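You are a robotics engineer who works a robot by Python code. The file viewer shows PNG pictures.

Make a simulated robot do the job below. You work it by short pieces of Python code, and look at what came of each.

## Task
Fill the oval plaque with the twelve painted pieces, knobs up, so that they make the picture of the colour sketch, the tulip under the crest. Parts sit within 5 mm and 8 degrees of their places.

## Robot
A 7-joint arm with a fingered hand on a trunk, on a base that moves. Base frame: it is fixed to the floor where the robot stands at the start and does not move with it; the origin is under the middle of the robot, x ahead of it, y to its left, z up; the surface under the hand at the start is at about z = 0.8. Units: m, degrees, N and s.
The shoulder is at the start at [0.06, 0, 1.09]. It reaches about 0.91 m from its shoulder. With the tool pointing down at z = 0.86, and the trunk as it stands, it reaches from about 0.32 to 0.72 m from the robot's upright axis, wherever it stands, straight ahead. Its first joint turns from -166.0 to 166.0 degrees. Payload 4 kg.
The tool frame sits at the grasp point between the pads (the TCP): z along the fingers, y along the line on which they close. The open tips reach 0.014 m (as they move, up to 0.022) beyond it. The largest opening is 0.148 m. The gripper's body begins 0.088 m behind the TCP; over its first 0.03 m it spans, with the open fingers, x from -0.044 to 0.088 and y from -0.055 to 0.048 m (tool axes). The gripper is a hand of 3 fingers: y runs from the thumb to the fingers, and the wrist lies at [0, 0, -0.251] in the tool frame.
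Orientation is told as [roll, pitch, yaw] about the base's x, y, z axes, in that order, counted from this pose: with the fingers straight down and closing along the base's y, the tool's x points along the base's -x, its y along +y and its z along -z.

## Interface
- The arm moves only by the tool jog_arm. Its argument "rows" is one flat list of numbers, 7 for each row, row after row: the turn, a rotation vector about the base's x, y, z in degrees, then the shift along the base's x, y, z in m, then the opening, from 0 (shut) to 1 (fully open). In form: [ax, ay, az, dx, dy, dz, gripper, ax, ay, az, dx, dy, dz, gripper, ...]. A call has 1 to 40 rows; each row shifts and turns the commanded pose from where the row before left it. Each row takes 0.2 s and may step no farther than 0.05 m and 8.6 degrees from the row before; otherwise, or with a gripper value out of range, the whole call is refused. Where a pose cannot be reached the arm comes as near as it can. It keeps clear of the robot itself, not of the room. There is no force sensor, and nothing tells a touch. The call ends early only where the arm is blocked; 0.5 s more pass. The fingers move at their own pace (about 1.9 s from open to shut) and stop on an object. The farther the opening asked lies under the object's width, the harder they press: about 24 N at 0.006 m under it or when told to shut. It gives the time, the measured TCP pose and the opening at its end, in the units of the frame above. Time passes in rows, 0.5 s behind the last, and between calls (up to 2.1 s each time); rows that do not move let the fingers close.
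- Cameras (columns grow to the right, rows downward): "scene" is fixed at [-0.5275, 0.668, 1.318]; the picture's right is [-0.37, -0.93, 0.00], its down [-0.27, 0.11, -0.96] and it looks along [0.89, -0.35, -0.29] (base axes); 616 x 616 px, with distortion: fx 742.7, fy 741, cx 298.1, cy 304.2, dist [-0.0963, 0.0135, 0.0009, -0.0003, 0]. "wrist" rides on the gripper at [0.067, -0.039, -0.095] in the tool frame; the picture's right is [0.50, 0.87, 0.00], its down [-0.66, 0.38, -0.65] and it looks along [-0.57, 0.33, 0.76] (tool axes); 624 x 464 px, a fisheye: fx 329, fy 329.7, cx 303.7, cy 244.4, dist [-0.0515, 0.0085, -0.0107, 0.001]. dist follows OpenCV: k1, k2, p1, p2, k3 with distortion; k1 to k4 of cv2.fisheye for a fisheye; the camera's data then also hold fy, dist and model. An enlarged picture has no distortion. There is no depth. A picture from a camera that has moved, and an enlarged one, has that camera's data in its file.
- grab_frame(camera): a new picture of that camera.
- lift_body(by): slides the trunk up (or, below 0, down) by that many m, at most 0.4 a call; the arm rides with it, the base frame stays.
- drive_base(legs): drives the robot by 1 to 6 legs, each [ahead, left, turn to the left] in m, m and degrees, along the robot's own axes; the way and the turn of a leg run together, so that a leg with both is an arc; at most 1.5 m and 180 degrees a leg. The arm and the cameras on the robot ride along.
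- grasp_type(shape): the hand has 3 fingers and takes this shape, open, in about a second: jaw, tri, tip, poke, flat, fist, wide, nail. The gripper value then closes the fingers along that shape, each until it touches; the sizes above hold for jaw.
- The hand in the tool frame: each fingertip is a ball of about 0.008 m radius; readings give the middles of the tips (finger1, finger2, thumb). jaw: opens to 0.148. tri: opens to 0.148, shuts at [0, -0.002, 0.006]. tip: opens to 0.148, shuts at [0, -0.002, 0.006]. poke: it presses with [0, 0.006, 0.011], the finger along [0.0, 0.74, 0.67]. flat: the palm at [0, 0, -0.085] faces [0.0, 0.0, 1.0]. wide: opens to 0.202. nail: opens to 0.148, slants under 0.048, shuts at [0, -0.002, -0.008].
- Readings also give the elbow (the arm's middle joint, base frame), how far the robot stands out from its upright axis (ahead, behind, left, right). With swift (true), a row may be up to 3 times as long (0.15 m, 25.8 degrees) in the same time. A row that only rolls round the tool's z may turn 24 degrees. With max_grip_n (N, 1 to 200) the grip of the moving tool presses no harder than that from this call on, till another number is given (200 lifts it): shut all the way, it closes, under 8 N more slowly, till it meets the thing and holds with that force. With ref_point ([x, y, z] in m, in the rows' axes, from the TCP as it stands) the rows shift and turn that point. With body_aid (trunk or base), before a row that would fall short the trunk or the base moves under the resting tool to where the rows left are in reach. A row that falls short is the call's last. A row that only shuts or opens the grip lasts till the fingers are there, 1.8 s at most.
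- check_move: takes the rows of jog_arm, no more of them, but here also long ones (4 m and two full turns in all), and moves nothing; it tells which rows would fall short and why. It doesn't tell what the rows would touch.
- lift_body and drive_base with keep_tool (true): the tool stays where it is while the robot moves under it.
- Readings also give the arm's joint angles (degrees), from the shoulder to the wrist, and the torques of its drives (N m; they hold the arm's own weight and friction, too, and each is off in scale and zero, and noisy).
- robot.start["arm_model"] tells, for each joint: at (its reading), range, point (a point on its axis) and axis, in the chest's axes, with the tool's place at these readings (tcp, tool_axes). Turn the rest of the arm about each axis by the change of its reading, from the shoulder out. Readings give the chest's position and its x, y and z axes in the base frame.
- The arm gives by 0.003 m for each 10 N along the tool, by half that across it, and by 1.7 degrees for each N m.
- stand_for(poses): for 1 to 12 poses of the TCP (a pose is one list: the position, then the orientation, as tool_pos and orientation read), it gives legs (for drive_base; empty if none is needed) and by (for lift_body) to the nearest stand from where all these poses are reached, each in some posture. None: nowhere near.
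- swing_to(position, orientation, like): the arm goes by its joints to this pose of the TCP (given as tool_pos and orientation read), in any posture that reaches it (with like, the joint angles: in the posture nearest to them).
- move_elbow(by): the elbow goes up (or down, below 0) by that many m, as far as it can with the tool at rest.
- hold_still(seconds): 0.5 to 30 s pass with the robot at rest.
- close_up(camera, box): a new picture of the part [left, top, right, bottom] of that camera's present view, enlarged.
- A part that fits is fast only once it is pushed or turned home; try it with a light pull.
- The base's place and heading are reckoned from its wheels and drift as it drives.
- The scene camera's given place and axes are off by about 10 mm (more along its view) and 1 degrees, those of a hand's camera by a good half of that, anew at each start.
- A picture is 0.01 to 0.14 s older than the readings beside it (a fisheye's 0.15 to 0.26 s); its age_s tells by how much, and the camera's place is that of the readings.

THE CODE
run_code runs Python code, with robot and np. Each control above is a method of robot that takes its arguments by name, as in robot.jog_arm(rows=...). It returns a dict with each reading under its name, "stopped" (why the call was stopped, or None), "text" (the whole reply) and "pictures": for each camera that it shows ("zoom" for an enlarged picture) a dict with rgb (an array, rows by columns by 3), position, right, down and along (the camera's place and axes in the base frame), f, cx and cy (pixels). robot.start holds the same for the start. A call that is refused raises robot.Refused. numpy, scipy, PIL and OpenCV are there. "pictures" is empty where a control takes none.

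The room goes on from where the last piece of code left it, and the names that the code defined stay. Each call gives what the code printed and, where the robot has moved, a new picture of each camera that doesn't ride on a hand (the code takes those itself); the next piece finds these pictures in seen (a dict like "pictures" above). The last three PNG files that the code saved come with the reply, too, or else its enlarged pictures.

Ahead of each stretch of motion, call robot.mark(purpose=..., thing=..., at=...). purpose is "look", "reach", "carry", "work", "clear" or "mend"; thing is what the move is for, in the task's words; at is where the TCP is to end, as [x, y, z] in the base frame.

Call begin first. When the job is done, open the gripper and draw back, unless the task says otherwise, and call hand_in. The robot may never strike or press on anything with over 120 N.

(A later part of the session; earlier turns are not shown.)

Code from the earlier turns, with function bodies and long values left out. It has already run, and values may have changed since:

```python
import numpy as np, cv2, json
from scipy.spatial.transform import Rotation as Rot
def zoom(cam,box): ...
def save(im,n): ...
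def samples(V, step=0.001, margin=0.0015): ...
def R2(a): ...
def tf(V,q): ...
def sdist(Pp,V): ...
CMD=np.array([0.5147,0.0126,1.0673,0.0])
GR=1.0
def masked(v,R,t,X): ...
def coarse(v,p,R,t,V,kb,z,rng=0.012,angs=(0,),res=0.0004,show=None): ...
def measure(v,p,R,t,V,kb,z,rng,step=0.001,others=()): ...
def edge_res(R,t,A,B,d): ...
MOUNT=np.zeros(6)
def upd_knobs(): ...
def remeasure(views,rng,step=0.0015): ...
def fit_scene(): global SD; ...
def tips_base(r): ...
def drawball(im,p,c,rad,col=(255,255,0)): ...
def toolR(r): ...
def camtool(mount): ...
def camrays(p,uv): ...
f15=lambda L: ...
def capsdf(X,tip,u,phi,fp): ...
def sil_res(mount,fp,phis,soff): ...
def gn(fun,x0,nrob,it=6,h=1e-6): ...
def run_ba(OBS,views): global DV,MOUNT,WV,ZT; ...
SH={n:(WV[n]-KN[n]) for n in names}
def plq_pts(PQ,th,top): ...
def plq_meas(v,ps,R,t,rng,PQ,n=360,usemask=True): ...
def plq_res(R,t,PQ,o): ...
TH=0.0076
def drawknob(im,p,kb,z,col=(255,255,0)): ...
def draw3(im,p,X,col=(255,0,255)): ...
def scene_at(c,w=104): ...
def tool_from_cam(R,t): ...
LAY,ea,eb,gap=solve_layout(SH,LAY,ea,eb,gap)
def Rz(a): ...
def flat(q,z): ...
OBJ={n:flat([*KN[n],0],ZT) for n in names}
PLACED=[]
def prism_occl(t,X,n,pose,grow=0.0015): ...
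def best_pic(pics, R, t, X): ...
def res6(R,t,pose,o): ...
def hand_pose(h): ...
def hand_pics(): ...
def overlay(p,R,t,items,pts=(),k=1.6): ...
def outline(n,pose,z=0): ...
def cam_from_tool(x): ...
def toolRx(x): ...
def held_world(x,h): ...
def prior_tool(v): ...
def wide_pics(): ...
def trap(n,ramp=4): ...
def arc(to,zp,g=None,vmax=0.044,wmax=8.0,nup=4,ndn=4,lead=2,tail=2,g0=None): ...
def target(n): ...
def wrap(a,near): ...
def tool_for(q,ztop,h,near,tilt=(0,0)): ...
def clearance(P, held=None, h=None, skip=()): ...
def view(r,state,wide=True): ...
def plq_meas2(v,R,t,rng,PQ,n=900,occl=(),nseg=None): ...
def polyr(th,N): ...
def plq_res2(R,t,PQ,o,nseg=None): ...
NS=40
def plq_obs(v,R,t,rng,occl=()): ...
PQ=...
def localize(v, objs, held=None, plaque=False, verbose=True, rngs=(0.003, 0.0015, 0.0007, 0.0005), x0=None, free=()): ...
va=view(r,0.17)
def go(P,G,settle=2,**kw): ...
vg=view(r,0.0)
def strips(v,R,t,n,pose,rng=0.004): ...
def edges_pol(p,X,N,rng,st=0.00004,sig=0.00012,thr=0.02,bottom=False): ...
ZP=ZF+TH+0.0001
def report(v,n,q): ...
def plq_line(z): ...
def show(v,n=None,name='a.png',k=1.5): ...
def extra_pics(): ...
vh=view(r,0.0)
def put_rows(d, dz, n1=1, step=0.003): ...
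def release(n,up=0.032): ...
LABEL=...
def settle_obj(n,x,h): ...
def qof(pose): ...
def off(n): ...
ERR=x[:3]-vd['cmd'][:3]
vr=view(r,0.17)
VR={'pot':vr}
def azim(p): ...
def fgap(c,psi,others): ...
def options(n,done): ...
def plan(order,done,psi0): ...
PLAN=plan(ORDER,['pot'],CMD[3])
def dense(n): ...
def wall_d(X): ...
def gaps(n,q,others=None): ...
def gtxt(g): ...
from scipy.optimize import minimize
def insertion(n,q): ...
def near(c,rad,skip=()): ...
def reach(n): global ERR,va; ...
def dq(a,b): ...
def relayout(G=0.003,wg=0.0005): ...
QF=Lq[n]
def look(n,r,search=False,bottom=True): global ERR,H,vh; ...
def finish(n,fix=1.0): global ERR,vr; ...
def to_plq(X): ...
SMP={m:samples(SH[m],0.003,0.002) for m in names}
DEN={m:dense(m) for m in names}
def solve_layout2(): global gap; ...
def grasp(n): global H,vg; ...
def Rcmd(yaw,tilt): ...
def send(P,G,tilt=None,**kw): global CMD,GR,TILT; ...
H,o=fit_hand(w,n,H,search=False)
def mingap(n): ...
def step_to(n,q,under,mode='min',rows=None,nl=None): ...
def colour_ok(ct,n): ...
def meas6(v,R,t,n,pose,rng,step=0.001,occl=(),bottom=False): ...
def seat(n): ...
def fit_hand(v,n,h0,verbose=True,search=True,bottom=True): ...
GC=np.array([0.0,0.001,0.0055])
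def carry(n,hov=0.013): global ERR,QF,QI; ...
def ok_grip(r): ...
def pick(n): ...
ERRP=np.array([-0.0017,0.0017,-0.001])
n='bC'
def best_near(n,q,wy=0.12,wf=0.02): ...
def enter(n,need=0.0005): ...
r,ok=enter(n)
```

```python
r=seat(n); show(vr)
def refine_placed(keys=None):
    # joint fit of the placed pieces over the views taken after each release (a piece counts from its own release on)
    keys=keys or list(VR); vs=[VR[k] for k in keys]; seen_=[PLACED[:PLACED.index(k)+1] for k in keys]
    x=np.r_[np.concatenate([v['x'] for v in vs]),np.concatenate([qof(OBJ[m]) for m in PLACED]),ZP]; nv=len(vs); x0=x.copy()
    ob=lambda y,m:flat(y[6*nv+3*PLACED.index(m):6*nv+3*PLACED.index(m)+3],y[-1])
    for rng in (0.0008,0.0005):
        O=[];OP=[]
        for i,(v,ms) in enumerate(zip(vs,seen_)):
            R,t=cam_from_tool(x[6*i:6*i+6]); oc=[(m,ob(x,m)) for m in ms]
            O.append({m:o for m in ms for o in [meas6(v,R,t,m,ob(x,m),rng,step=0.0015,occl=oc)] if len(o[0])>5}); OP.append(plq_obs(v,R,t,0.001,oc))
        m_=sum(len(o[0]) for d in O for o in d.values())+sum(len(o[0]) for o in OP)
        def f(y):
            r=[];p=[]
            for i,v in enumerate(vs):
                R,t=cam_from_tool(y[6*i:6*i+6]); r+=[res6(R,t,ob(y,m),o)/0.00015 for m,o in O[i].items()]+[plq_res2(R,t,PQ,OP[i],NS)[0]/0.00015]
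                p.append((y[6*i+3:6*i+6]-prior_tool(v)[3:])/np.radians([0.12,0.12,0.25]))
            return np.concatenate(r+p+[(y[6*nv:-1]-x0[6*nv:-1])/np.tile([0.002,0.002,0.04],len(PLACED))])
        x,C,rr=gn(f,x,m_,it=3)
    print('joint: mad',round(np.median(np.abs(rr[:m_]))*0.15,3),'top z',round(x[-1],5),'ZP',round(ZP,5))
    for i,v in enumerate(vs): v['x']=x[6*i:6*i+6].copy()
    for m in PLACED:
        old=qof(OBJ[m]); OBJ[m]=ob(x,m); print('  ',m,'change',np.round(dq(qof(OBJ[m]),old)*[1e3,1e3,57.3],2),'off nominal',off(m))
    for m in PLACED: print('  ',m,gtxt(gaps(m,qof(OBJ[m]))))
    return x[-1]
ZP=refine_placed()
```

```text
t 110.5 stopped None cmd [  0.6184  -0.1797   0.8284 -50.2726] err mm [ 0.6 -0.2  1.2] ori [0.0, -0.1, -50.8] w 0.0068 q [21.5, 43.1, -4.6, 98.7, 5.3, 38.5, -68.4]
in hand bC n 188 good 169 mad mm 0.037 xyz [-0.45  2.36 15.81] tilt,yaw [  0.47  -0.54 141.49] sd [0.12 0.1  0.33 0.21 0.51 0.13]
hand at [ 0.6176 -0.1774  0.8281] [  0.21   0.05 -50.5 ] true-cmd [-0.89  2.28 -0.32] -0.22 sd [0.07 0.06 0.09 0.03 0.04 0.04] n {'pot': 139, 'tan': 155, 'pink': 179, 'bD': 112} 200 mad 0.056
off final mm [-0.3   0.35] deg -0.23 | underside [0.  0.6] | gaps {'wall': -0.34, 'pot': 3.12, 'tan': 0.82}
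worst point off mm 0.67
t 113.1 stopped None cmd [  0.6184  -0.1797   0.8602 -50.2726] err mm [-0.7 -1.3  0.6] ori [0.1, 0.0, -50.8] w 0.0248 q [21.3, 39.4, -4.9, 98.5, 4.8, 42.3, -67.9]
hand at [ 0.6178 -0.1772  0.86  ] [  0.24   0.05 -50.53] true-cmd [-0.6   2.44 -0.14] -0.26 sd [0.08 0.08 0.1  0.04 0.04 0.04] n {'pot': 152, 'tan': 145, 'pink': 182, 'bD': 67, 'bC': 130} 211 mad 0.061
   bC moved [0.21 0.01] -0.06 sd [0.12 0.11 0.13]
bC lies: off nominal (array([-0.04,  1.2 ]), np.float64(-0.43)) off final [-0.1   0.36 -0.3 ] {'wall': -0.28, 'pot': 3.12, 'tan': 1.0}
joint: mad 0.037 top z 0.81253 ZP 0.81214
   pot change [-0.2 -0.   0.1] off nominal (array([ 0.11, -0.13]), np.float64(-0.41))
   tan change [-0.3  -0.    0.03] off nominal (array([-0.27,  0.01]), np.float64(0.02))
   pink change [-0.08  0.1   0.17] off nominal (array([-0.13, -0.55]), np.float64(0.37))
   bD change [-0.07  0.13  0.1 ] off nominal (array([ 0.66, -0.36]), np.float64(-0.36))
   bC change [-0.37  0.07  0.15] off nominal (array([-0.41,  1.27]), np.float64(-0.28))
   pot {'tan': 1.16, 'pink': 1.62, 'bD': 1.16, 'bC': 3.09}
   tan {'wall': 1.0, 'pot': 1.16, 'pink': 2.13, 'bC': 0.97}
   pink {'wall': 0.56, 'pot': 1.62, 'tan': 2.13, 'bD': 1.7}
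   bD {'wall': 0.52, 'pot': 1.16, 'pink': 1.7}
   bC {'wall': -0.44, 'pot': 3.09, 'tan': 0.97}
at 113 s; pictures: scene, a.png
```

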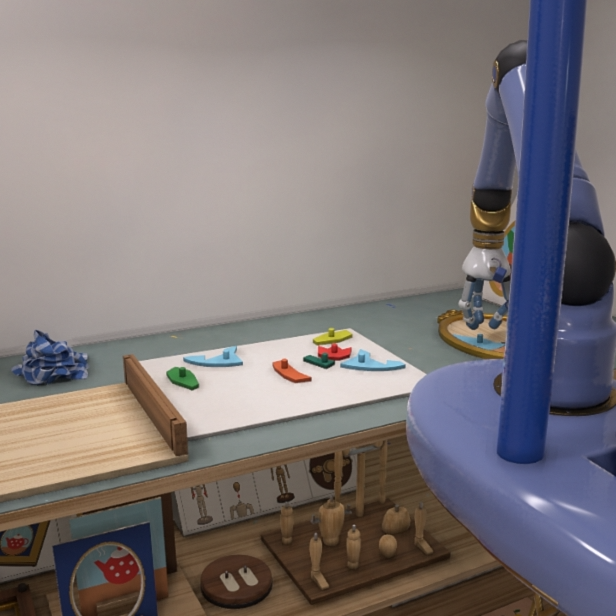

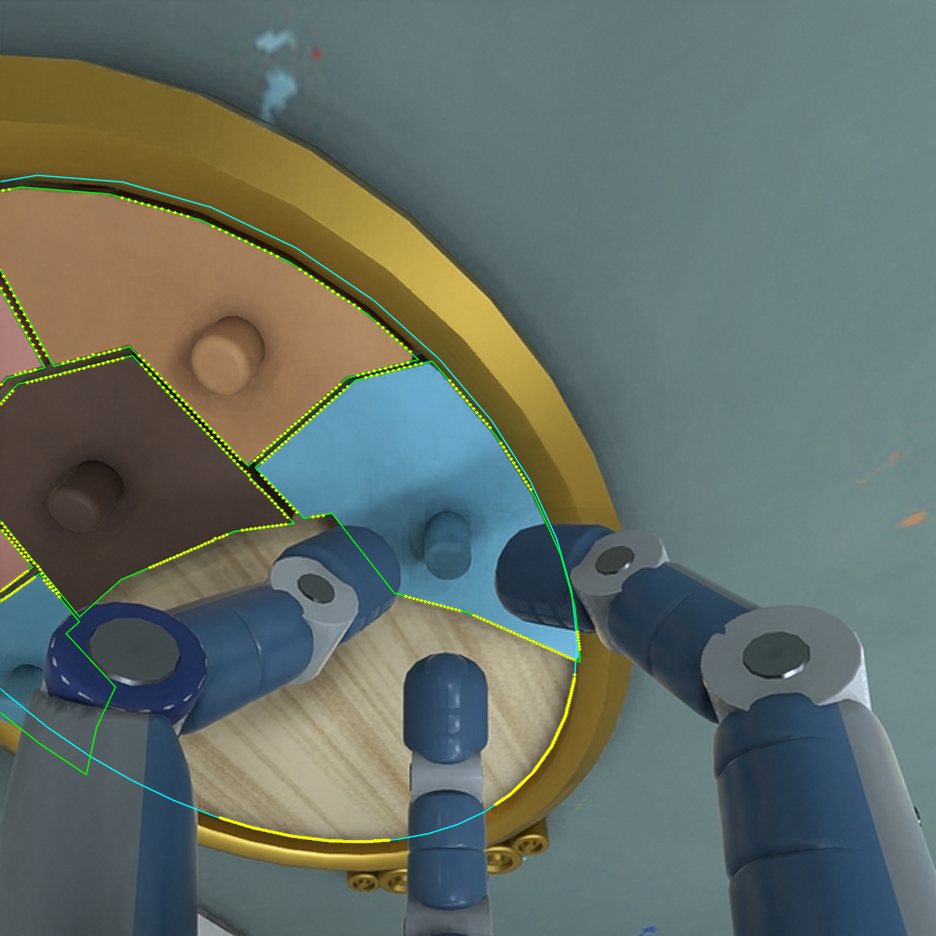

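```python
ZF=ZP-TH
n='rim'; r=pick(n); show(vh,n)
```

```text
16 (np.float64(0.0119), ('finger-knob', 'rim', 15))
t 116.8 stopped None cmd [  0.6398   0.2307   0.8532 -90.    ] err mm [2.3 1.5 1.1] ori [-0.2, -0.1, -89.7] w 0.0248 q [-33.3, 43.6, -13.0, 92.9, 12.7, 45.1, 14.5]
hand at [0.6413 0.2331 0.8531] [ -0.22   0.01 -89.78] true-cmd [ 1.52  2.36 -0.08] 0.22 sd [0.09 0.11 0.07 0.05 0.03 0.03] n {'green': 69, 'bA': 253, 'lime': 64, 'red': 64, 'stem': 61, 'bB': 104, 'rim': 117}  mad 0.079
   rim moved [0.05 0.01] -0.0 sd [0.14 0.14 0.17]
knob from tool axis mm [ -0.97  -1.56 -38.52]
t 119.0 stopped None cmd [  0.6383   0.2292   0.8302 -90.    ] err mm [1.  1.1 1.6] ori [-0.3, 0.0, -90.3] w 0.0095 q [-33.7, 46.1, -13.7, 93.4, 14.8, 42.5, 13.3]
[[0.0116, 0.0068, 0.0074], [-0.016, 0.0102, 0.0065], [0.0003, -0.0127, 0.0066]]
in hand rim n 270 good 211 mad mm 0.048 xyz [ 2.11  0.14 16.01] tilt,yaw [-0.2   0.05 91.85] sd [0.13 0.26 0.26 0.47 0.38 0.34]
final-nominal [-0.17  0.48  0.08] {'pot': 0.51, 'bD': 0.6, 'bC': 1.89} 
insert-final [2.24 0.2  0.24] {'pot': 2.63, 'bD': 2.23, 'bC': 2.25}
21 (np.float64(0.0201), ('piece-knob', 'bD', 20))
t 123.7 stopped None cmd [ 0.6219 -0.2426  0.8425 -1.4394] err mm [1.5 1.4 1.2] ori [-0.1, 0.0, -1.7] w 0.0098 q [34.4, 45.4, 5.0, 90.3, -5.1, 44.4, -115.6]
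in hand rim n 246 good 201 mad mm 0.044 xyz [-1.19  2.2  15.11] tilt,yaw [-1.68  0.48 90.11] sd [0.14 0.25 0.25 0.46 0.39 0.35]
hand at [ 0.6206 -0.2393  0.8426] [-0.1   0.07 -1.45] true-cmd [-1.33  3.34  0.08] -0.01 sd [0.05 0.06 0.06 0.04 0.03 0.03] n {'pot': 152, 'tan': 143, 'pink': 146, 'bD': 135, 'bC': 66} 203 mad 0.068
off final mm [5.84 4.12] deg -1.51 | underside [13.1 16. ] | gaps {'pot': 5.54, 'bC': -1.11}
at 124 s; pictures: scene, r.png, g.png, a.png
```

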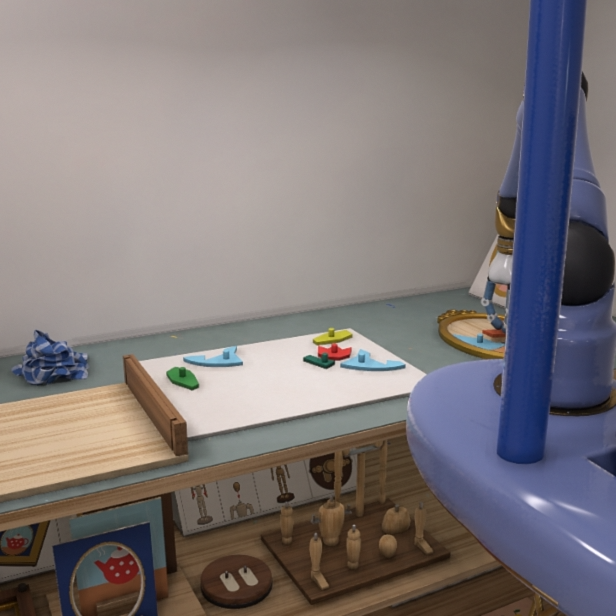

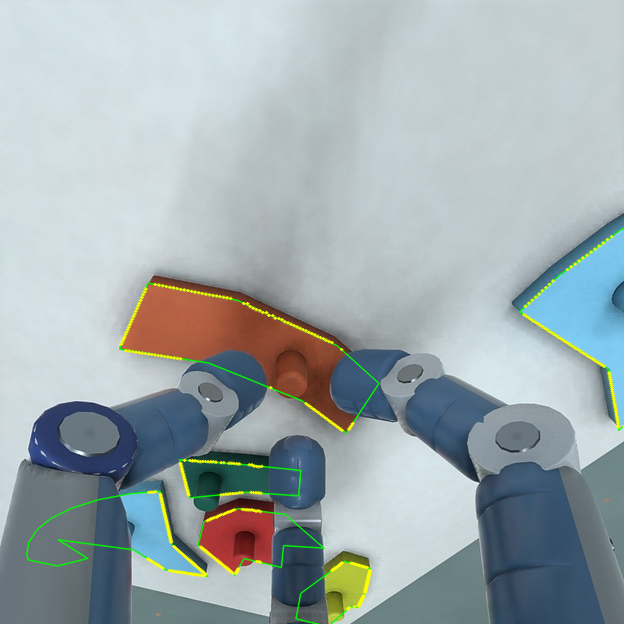

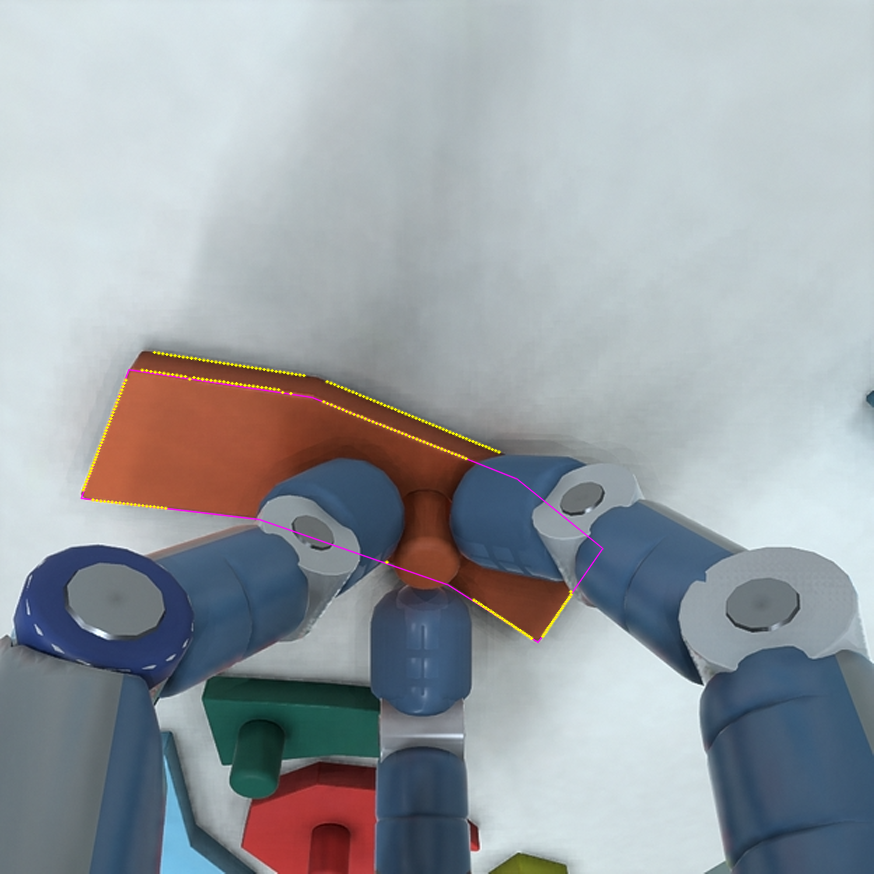

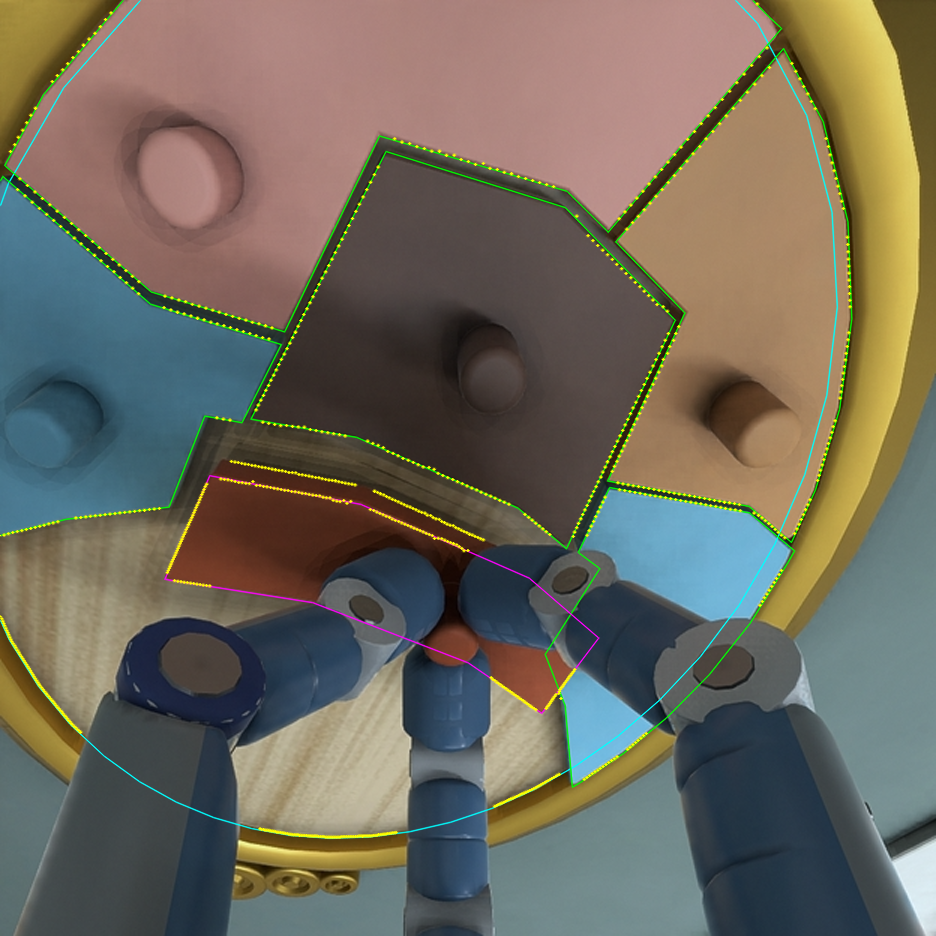

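```python
r,ok=enter(n); show(vh,n); print(ok)
```

```text
shift [-1.85 -3.79  1.07] {'pot': 4.4, 'bD': 2.47, 'bC': 2.37}
t 125.0 stopped None cmd [ 0.6202 -0.2462  0.8383 -0.3738] err mm [0.2 0.5 0.3] ori [-0.1, 0.0, -0.7] w 0.0098 q [35.0, 46.0, 5.2, 90.1, -5.4, 44.1, -116.8]
in hand rim n 246 good 202 mad mm 0.04 xyz [-1.22  2.14 15.13] tilt,yaw [-1.79  0.53 90.23] sd [0.14 0.25 0.25 0.46 0.38 0.35]
hand at [ 0.6193 -0.243   0.8386] [-0.1   0.09 -0.45] true-cmd [-0.92  3.15  0.37] -0.07 sd [0.04 0.05 0.06 0.04 0.03 0.03] n {'pot': 141, 'tan': 143, 'pink': 169, 'bD': 147, 'bC': 94} 202 mad 0.076
off final mm [4.5 0.4] deg -0.4 | underside [ 8.9 12.1] | gaps {'pot': 4.87, 'bD': 2.58, 'bC': 2.39}
t 126.3 stopped None cmd [ 0.6202 -0.2462  0.8318 -0.3738] err mm [ 0.  -1.2 -0.9] ori [-0.1, 0.0, -0.7] w 0.0098 q [35.0, 46.9, 5.2, 90.0, -5.5, 43.4, -116.8]
in hand rim n 167 good 134 mad mm 0.053 xyz [-1.19  2.15 15.03] tilt,yaw [-1.83  0.57 90.26] sd [0.17 0.28 0.31 0.52 0.41 0.42]
hand at [ 0.6191 -0.2438  0.8312] [-0.13  0.09 -0.45] true-cmd [-1.08  2.34 -0.65] -0.08 sd [0.04 0.05 0.05 0.04 0.03 0.03] n {'pot': 92, 'tan': 143, 'pink': 171, 'bD': 147, 'bC': 107} 203 mad 0.073
off final mm [ 4.3 -0.4] deg -0.37 | underside [1.5 4.8] | gaps {'pot': 4.85, 'bD': 1.77, 'bC': 3.15}
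True
at 126 s; pictures: scene, a.png
```

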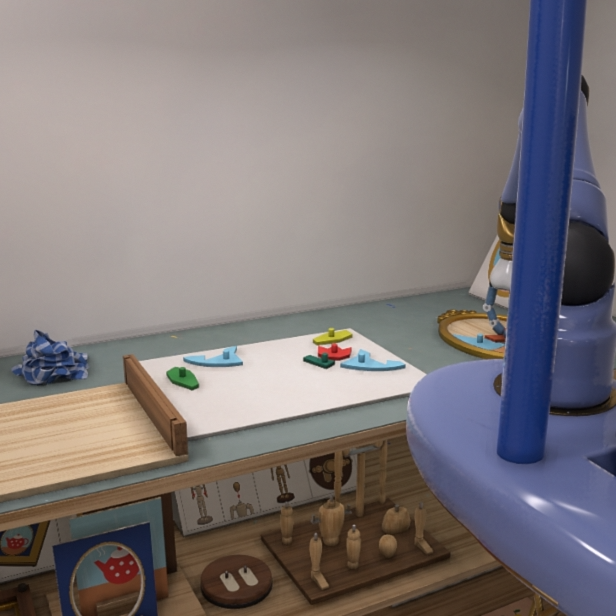

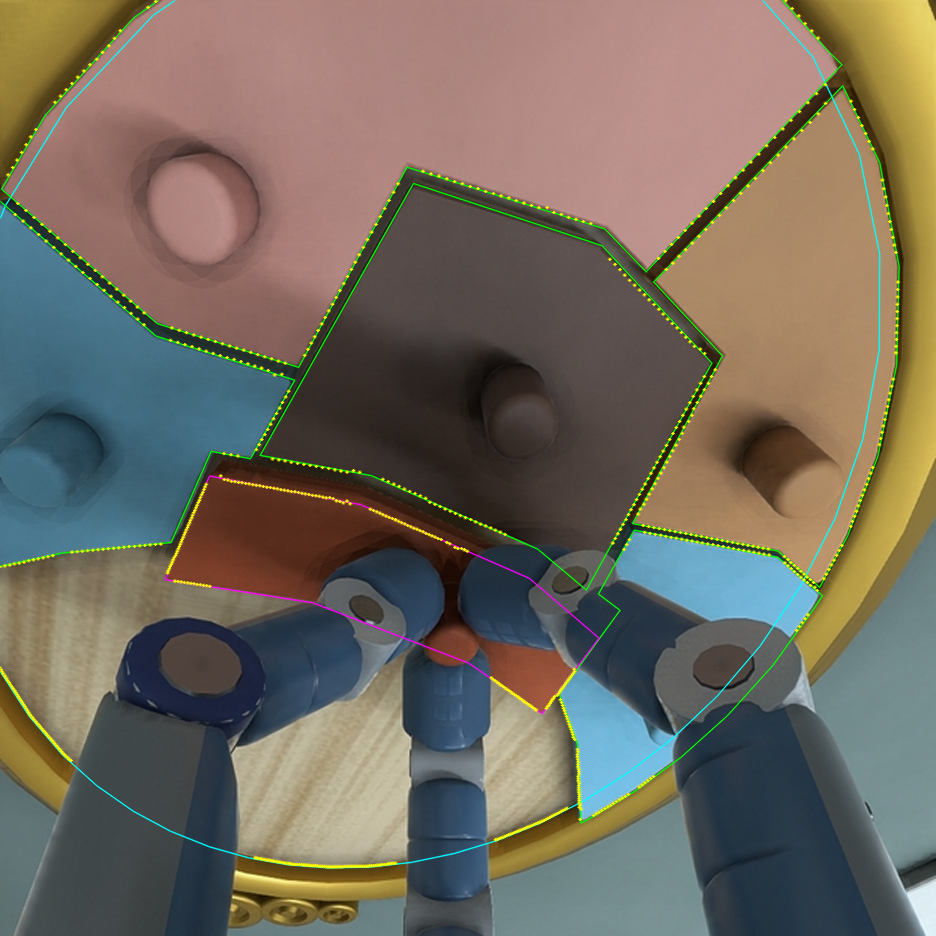

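```python
def home(n,under=0.0002):
    d=dq(vh['q'],QF); dz=vh['zb'].mean()-under; L=np.linalg.norm(d[:2]); d[:2]*=max(0.6,1-0.0003/max(L,1e-6))
    free=np.clip(vh['zb'].min()-0.001,0,dz)      # what may be sunk while still moving sideways
    lat=np.r_[trap(4,2)[1:],1,1]; z=np.r_[free*trap(4,2)[1:],free+(dz-free)*np.array([0.6,1])]
    P=[CMD+[-d[0]*a,-d[1]*a,-b,-np.degrees(d[2])*a] for a,b in zip(lat,z)]
    r=go(P,[GR]*len(P)); look(n,r,bottom=False)
    print('worst point off mm',round(np.linalg.norm(tf(SH[n],vh['q'])-tf(SH[n],QF),axis=1).max()*1000,2)); return r
r=home(n,0.0006); show(vh,n)
```

```text
t 128.0 stopped None cmd [ 0.6162 -0.2458  0.8291 -0.0058] err mm [0.8 0.4 0.8] ori [0.0, 0.1, -0.3] w 0.0098 q [35.4, 46.7, 5.3, 90.9, -5.7, 42.7, -117.4]
in hand rim n 167 good 150 mad mm 0.035 xyz [-0.59  2.15 15.16] tilt,yaw [-1.17 -1.9  89.88] sd [0.15 0.27 0.29 0.53 0.44 0.39]
hand at [ 0.6152 -0.2438  0.8292] [-0.11  0.09  0.05] true-cmd [-1.01  2.04  0.02] 0.05 sd [0.04 0.05 0.06 0.04 0.03 0.03] n {'pot': 82, 'tan': 143, 'pink': 176, 'bD': 147, 'bC': 103} 201 mad 0.073
off final mm [ 0.33 -0.47] deg -0.22 | underside [0.3 2.8] | gaps {'pot': 0.96, 'bD': 0.58, 'bC': 2.42}
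worst point off mm 0.73
at 128 s; pictures: scene, a.png
```

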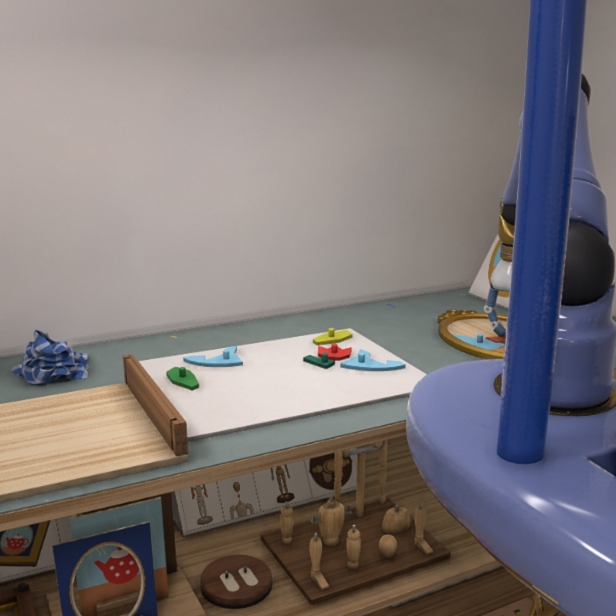

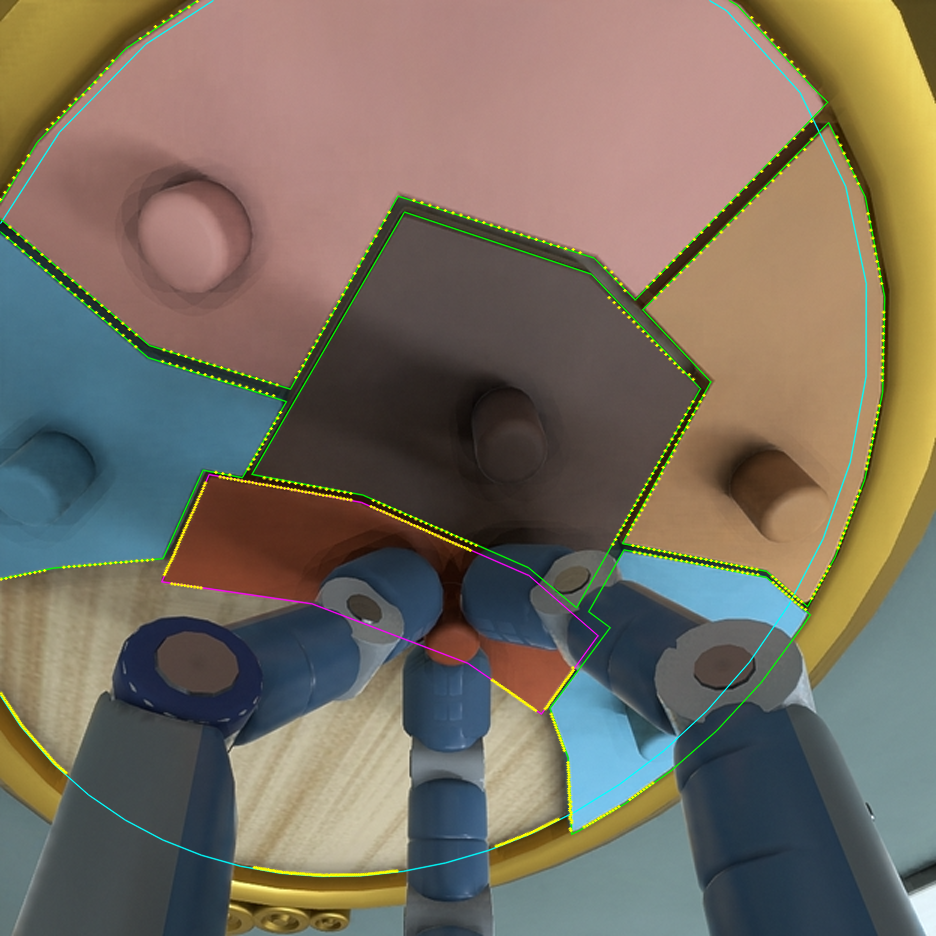

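```python
def flatness(v,n):
    R,t=cam_from_tool(v['x']); oc=[(m,OBJ[m]) for m in PLACED]; y=np.zeros(6)
    pose=lambda y:(Rot.from_rotvec(y[3:]).as_matrix()@OBJ[n][0],OBJ[n][1]+y[:3])
    for rng in (0.0008,0.0005):
        o=meas6(v,R,t,n,pose(y),rng,step=0.0007,occl=oc); y,C,rr=gn(lambda y:np.r_[res6(R,t,pose(y),o)/0.00015,y[:3]/0.003,y[3:]/0.05],y,len(o[0]))
    print('  flat?',n,'n',len(o[0]),'dz',round(y[2]*1000,2),'tilt',np.round(np.degrees(y[3:5]),2),'sd',np.round(np.sqrt(np.diag(C))[2:5]*[1e3,57,57],2))
r=finish(n,fix=0.0); flatness(vr,n); show(vr); ZP=refine_placed(); ZF=ZP-TH
```

```text
t 129.7 stopped None cmd [ 0.6162 -0.2458  0.8601 -0.0058] err mm [0.4 0.1 1.6] ori [0.0, 0.1, -0.3] w 0.0262 q [35.6, 43.2, 5.8, 90.9, -5.6, 46.1, -117.4]
hand at [ 0.6152 -0.2427  0.8602] [-0.08  0.08  0.04] true-cmd [-0.99  3.09  0.05] 0.05 sd [0.05 0.07 0.06 0.05 0.03 0.03] n {'pot': 146, 'tan': 155, 'pink': 176, 'bD': 147, 'bC': 87, 'rim': 115} 171 mad 0.074
   rim moved [-0.17 -0.49] 0.74 sd [0.09 0.14 0.16]
rim lies: off nominal (array([-0.  , -0.47]), np.float64(0.59)) off final [ 0.16 -0.96  0.52] {'pot': 0.81, 'bD': 0.88, 'bC': 2.03}
  flat? rim n 189 dz -0.79 tilt [-0.68 -0.57] sd [1.61 0.96 0.95]
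joint: mad 0.038 top z 0.81245 ZP 0.81253
   pot change [ 0.06 -0.06  0.08] off nominal (array([ 0.17, -0.18]), np.float64(-0.33))
   tan change [ 0.07 -0.04 -0.06] off nominal (array([-0.2 , -0.03]), np.float64(-0.04))
   pink change [-0.07 -0.07 -0.02] off nominal (array([-0.2 , -0.62]), np.float64(0.35))
   bD change [-0.07 -0.07  0.02] off nominal (array([ 0.59, -0.43]), np.float64(-0.33))
   bC change [ 0.12 -0.2  -0.02] off nominal (array([-0.29,  1.07]), np.float64(-0.3))
   rim change [ 0.02 -0.08 -0.04] off nominal (array([ 0.02, -0.55]), np.float64(0.55))
   pot {'tan': 1.21, 'pink': 1.67, 'bD': 1.23, 'bC': 2.92, 'rim': 0.82}
   tan {'wall': 1.04, 'pot': 1.21, 'pink': 2.18, 'bC': 1.01}
   pink {'wall': 0.5, 'pot': 1.67, 'tan': 2.18, 'bD': 1.72}
   bD {'wall': 0.48, 'pot': 1.23, 'pink': 1.72, 'rim': 0.93}
   bC {'wall': -0.22, 'pot': 2.92, 'tan': 1.01, 'rim': 1.93}
   rim {'pot': 0.82, 'bD': 0.93, 'bC': 1.93}
at 130 s; pictures: scene, a.png
```

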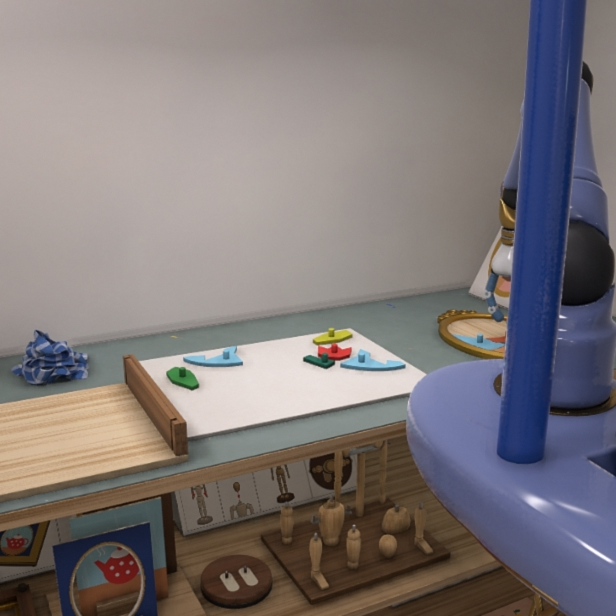

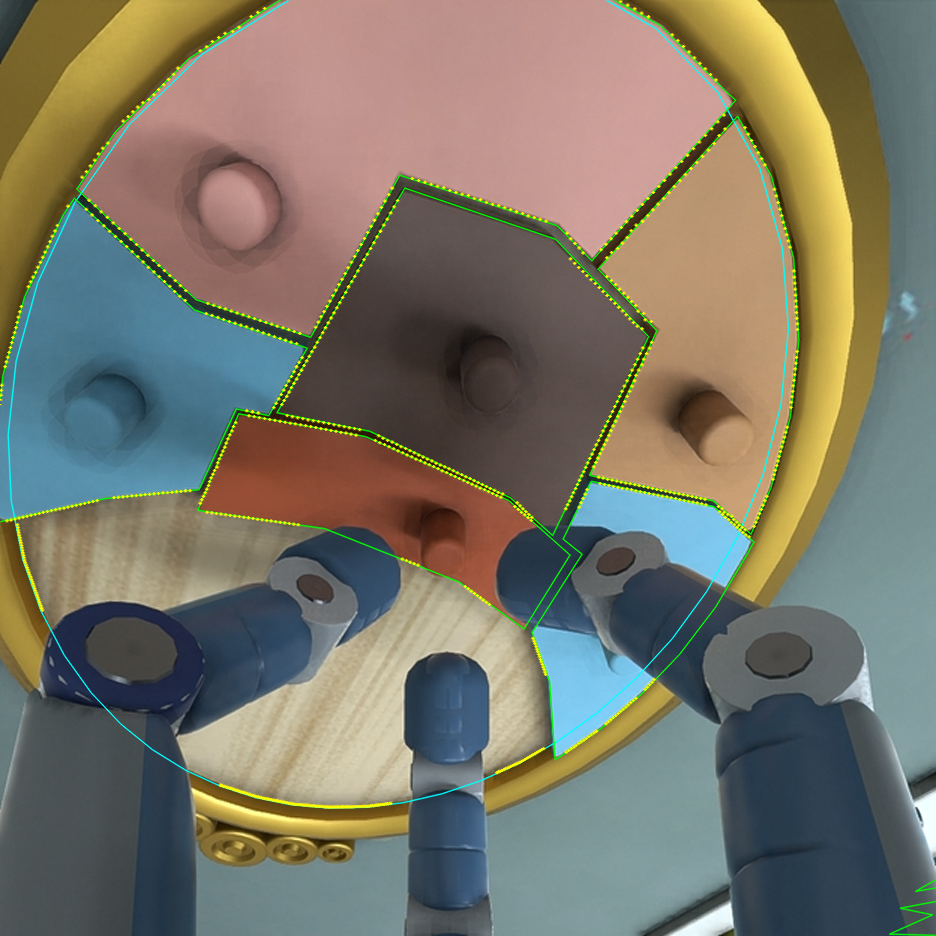

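```python
def clip_line(V,p,nrm):
    s=(V-p)@nrm; out=[]
    for i in range(len(V)):
        j=(i+1)%len(V)
        if s[i]>=0: out.append(V[i])
        if (s[i]>=0)!=(s[j]>=0): out.append(V[i]+(V[j]-V[i])*s[i]/(s[i]-s[j]))
    return np.array(out)
Vr=tf(SH['rim'],LAY['rim']); a_,b_=Vr[2],Vr[3]; t_=(b_-a_)/np.linalg.norm(b_-a_); nr=np.array([t_[1],-t_[0]]); nr*=np.sign(nr[0]); print(a_,b_,nr)
for m in ('green','lime'):
    V=clip_line(tf(SH[m],LAY[m]),a_+nr*gap,nr); print(m,len(SH[m]),len(V)); SH[m]=(V-LAY[m][:2])@R2(LAY[m][2]); SMP[m]=samples(SH[m],0.003,0.002); DEN[m]=dense(m)
    print(sdist(tf(DEN[m],LAY[m]),Vr)[0].min())
def grasp(n,zc=0.8311):
    global H,vg
    x=va['x']; kb=OBJ[n][1]; T=np.r_[(kb-toolRx(x)@[0,0.0006,0]-ERR)[:2]+[0.0003,0],zc,CMD[3]]
    s=trap(5,2)[1:]; P=[np.r_[CMD[:2]+(T[:2]-CMD[:2])*min(1,2*k),CMD[2]+(T[2]-CMD[2])*k,T[3]] for k in s]
    r=go(P+[T,T],[GR]*(len(P)+1)+[0.0],settle=1,max_grip_n=5); print(r['fingertips'])
    vg=view(r,0.0); H,o=fit_hand(vg,n,[0,0.0008,0.016,0,0,qof(OBJ[n])[2]-x[5]])
    R,t=camtool(MOUNT); save(overlay(zoom('wrist',[160,50,470,360]),R,t,[(outline(n,hand_pose(H)),(255,0,255))],[o[2]],1.4),'g.png'); return r
ERRS=np.array([0.001,0.0015,-0.0004])
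n='green'; r=reach(n); show(va); save(va['full']['rgb'],'w.png'); save(scene_at([0.66,0.44,0.87],160)['rgb'],'b.png')
```

```text
[-0.01433486  0.02258659] [-0.01447433 -0.01848899] [ 0.99999424 -0.00339542]
green 7 8
0.0012534699547518944
lime 9 10
0.0012881828060167047
21 (np.float64(0.0119), ('finger-knob', 'green', 20))
t 134.4 stopped None cmd [  0.6711   0.4086   0.853  -10.    ] err mm [0.5 0.4 0.5] ori [0.0, -0.1, -9.8] w 0.0262 q [-35.6, 63.3, 5.5, 52.2, -5.5, 64.6, -39.7]
hand at [0.6736 0.4101 0.8521] [ 0.01 -0.09 -9.95] true-cmd [ 2.46  1.51 -0.85] 0.05 sd [0.27 0.27 0.28 0.09 0.09 0.11] n {'bA': 147, 'green': 101}  mad 0.033
   green moved [-0.11 -0.22] -0.09 sd [0.27 0.28 0.19]
knob from tool axis mm [ -1.57  -0.23 -37.55]
at 134 s; pictures: scene, a.png, w.png, b.png
```

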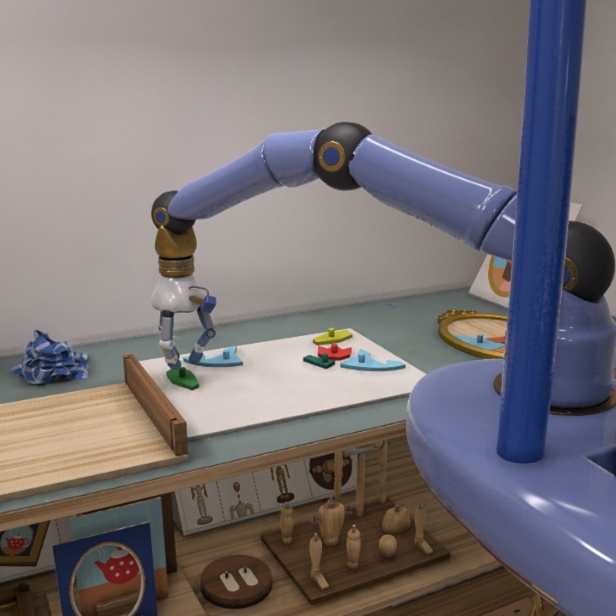

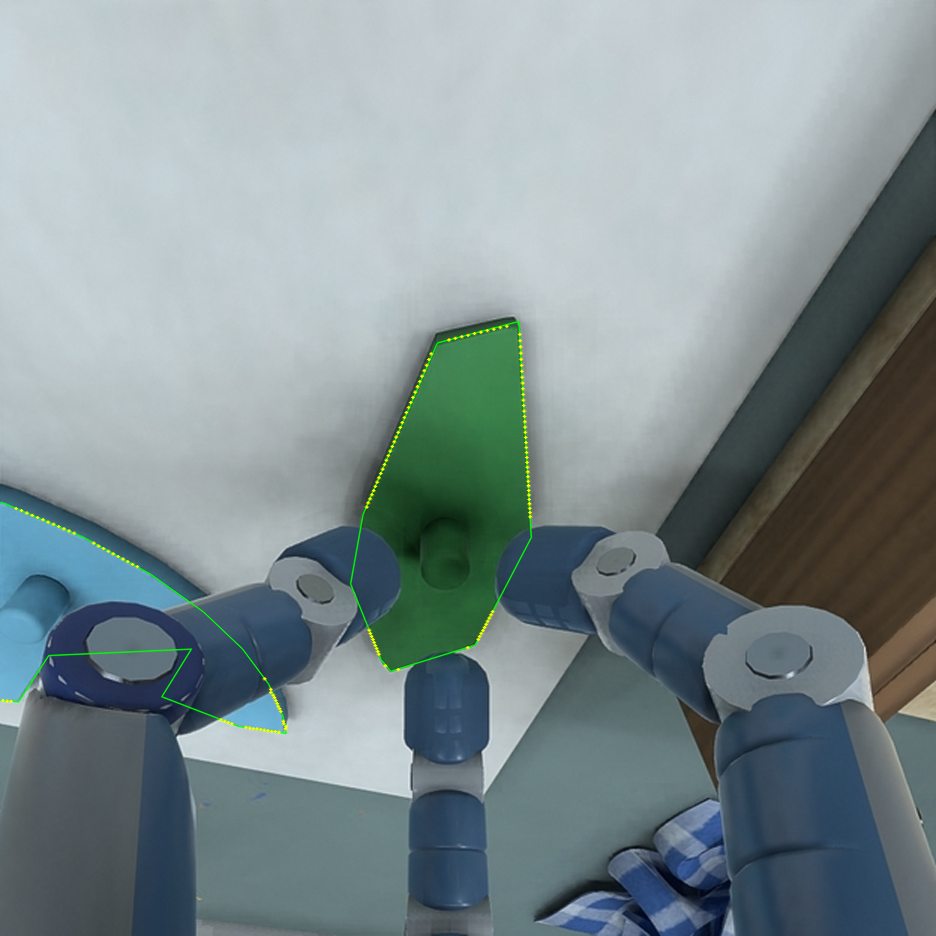

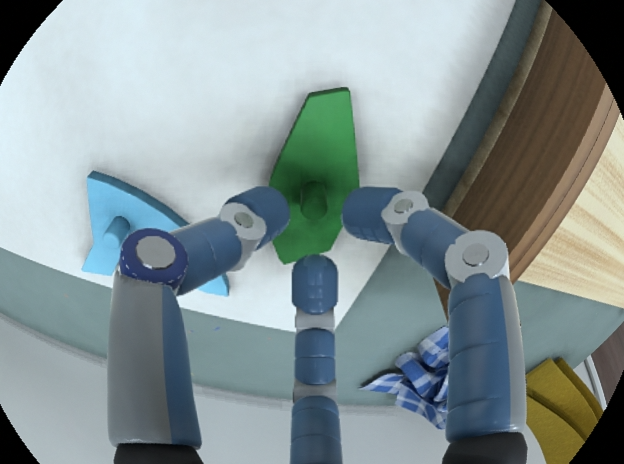

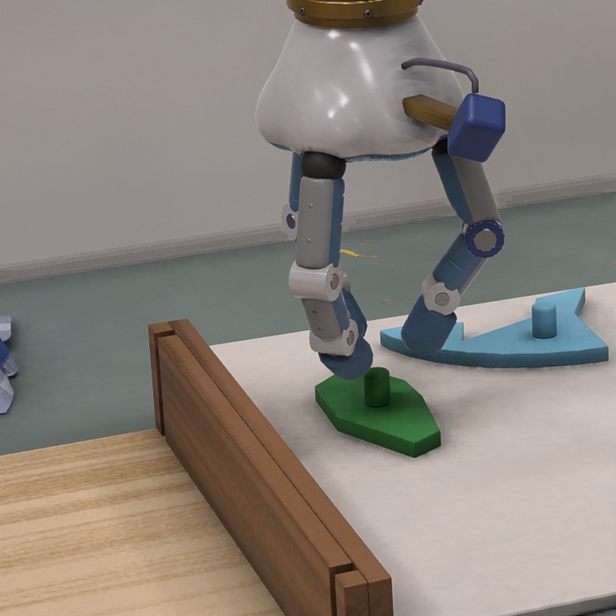

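```python
ERRP=np.array([-0.0013,0.0021,-0.0005])
r=grasp(n); assert ok_grip(r)
r=carry(n); show(vh,n)
```

```text
t 137.1 stopped None cmd [  0.6698   0.4078   0.8311 -10.    ] err mm [ 1.  -0.8  0.1] ori [0.0, -0.1, -9.8] w 0.0102 q [-35.6, 64.7, 5.5, 53.3, -5.7, 62.1, -39.6]
[[0.0114, 0.0075, 0.004], [-0.0088, 0.0049, 0.0048], [-0.0002, -0.0123, 0.0055]]
in hand green n 234 good 183 mad mm 0.047 xyz [ 1.81 -0.03 15.65] tilt,yaw [-0.3   0.03  9.79] sd [0.13 0.17 0.3  0.58 0.46 0.13]
final-nominal [-0.05  0.55 -0.03] {'wall': 0.38, 'bC': 1.57, 'rim': 1.11} 
insert-final [ 1.41 -3.2   0.39] {'wall': 2.71, 'bC': 4.68, 'rim': 2.78}
26 (np.float64(0.0121), ('piece-knob', 'rim', 25))
t 142.8 stopped None cmd [   0.6679   -0.2032    0.8416 -144.9089] err mm [ 0.1 -0.1 -0.4] ori [0.0, 0.1, -145.2] w 0.0103 q [8.6, 51.7, -25.4, 83.5, 25.9, 50.6, 13.1]
in hand green n 238 good 177 mad mm 0.05 xyz [ 1.76  0.54 15.42] tilt,yaw [ 0.17  0.69 10.46] sd [0.13 0.2  0.3  0.67 0.5  0.13]
hand at [ 0.6673 -0.2013  0.8411] [  -0.01    0.11 -144.9 ] true-cmd [-0.61  1.88 -0.51] 0.01 sd [0.09 0.05 0.08 0.04 0.04 0.05] n {'pot': 32, 'tan': 52, 'pink': 72, 'bD': 83, 'bC': 102, 'rim': 29} 231 mad 0.043
off final mm [ 2.49 -3.7 ] deg 1.06 | underside [12.5 14. ] | gaps {'wall': 2.59, 'bC': 5.37, 'rim': 4.17}
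at 143 s; pictures: scene, g.png, a.png
```

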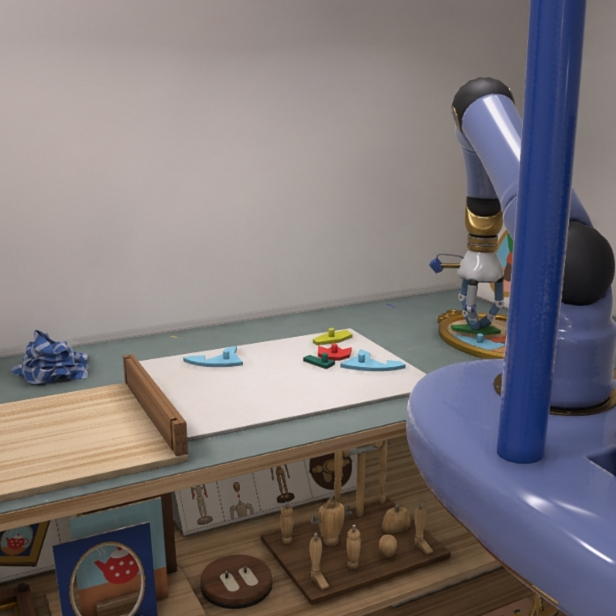

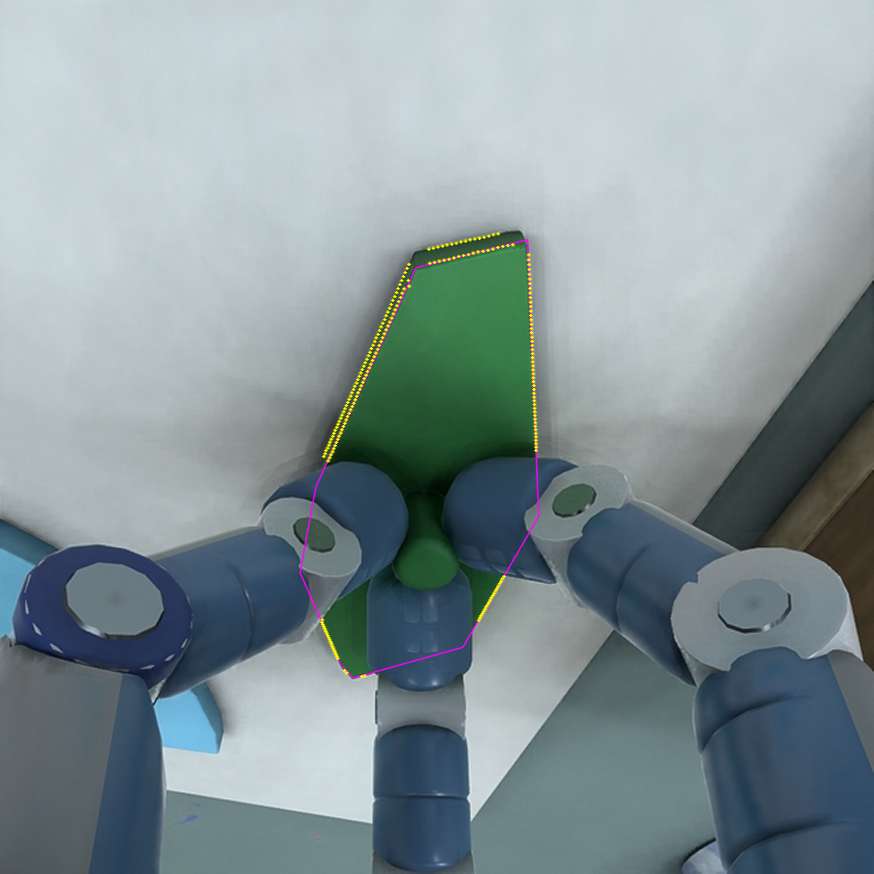

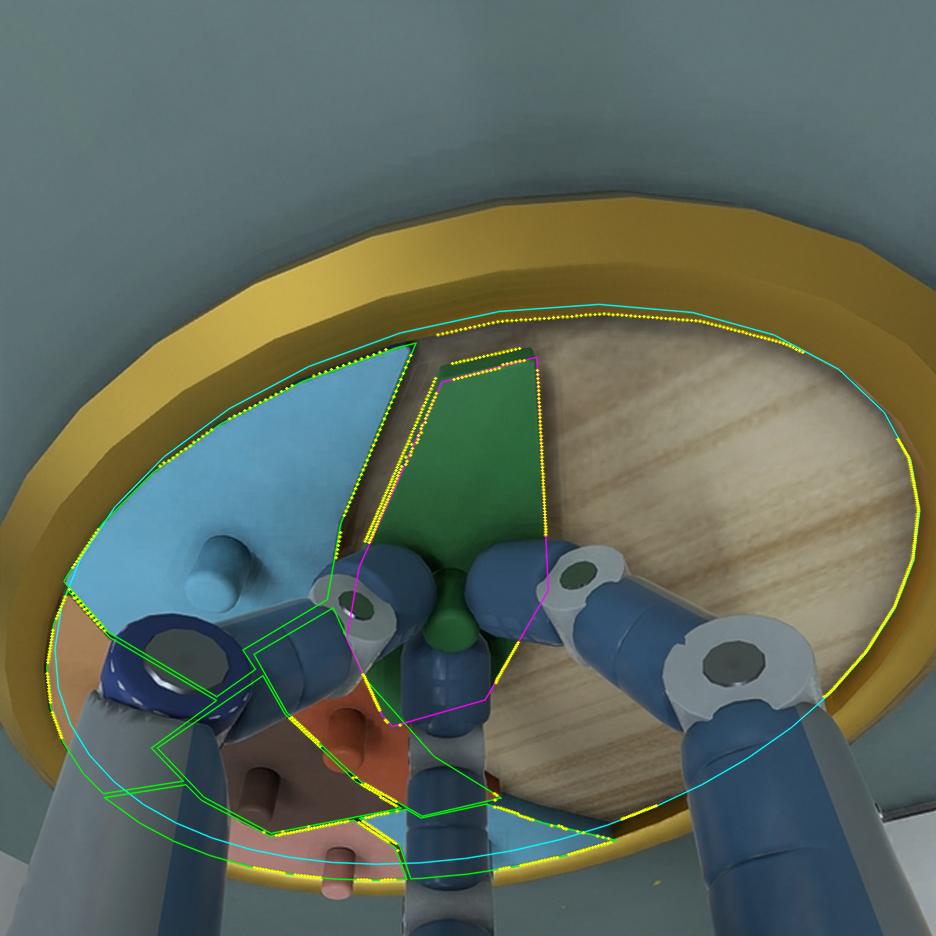

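```python
r=step_to(n,vh['q']-dq(vh['q'],QF)*0.3,0.0025,rows=5,nl=3); assert vh['zb'].max()<0.006
r=home(n); show(vh,n)
```

```text
t 144.3 stopped None cmd [   0.6673   -0.2023    0.8316 -145.2277] err mm [1.2 0.5 2.1] ori [0.1, 0.1, -145.2] w 0.0103 q [8.6, 52.4, -25.0, 84.1, 26.2, 49.4, 12.9]
in hand green n 163 good 131 mad mm 0.047 xyz [ 2.5   0.08 16.37] tilt,yaw [ 0.65  0.26 10.23] sd [0.19 0.18 0.4  0.87 0.47 0.18]
hand at [ 0.6661 -0.199   0.8318] [   0.03    0.2  -145.02] true-cmd [-1.21  3.27  0.24] 0.21 sd [0.09 0.05 0.08 0.04 0.04 0.05] n {'pot': 72, 'tan': 50, 'pink': 28, 'bD': 57, 'bC': 95, 'rim': 54} 229 mad 0.062
off final mm [ 1.53 -0.6 ] deg 0.72 | underside [2.5 3.6] | gaps {'wall': 0.17, 'bC': 2.64, 'rim': 3.2}
t 146.0 stopped None cmd [   0.6661   -0.2018    0.8288 -145.9449] err mm [ 2.  -0.3  0.5] ori [0.0, 0.0, -146.3] w 0.0103 q [8.6, 52.7, -25.1, 84.2, 26.5, 49.0, 13.7]
in hand green n 158 good 130 mad mm 0.043 xyz [ 2.6   0.04 16.  ] tilt,yaw [ 0.23 -0.78  9.85] sd [0.23 0.17 0.42 0.87 0.58 0.17]
hand at [ 0.6654 -0.1993  0.829 ] [   0.02    0.07 -145.87] true-cmd [-0.7   2.47  0.14] 0.08 sd [0.09 0.05 0.08 0.04 0.04 0.05] n {'pot': 33, 'tan': 46, 'pink': 65, 'bD': 81, 'bC': 92, 'rim': 47} 210 mad 0.046
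off final mm [ 0.68 -1.11] deg -0.51 | underside [-0.1  1.1] | gaps {'wall': 1.32, 'bC': 2.81, 'rim': 1.66}
worst point off mm 1.75
at 146 s; pictures: scene, a.png
```

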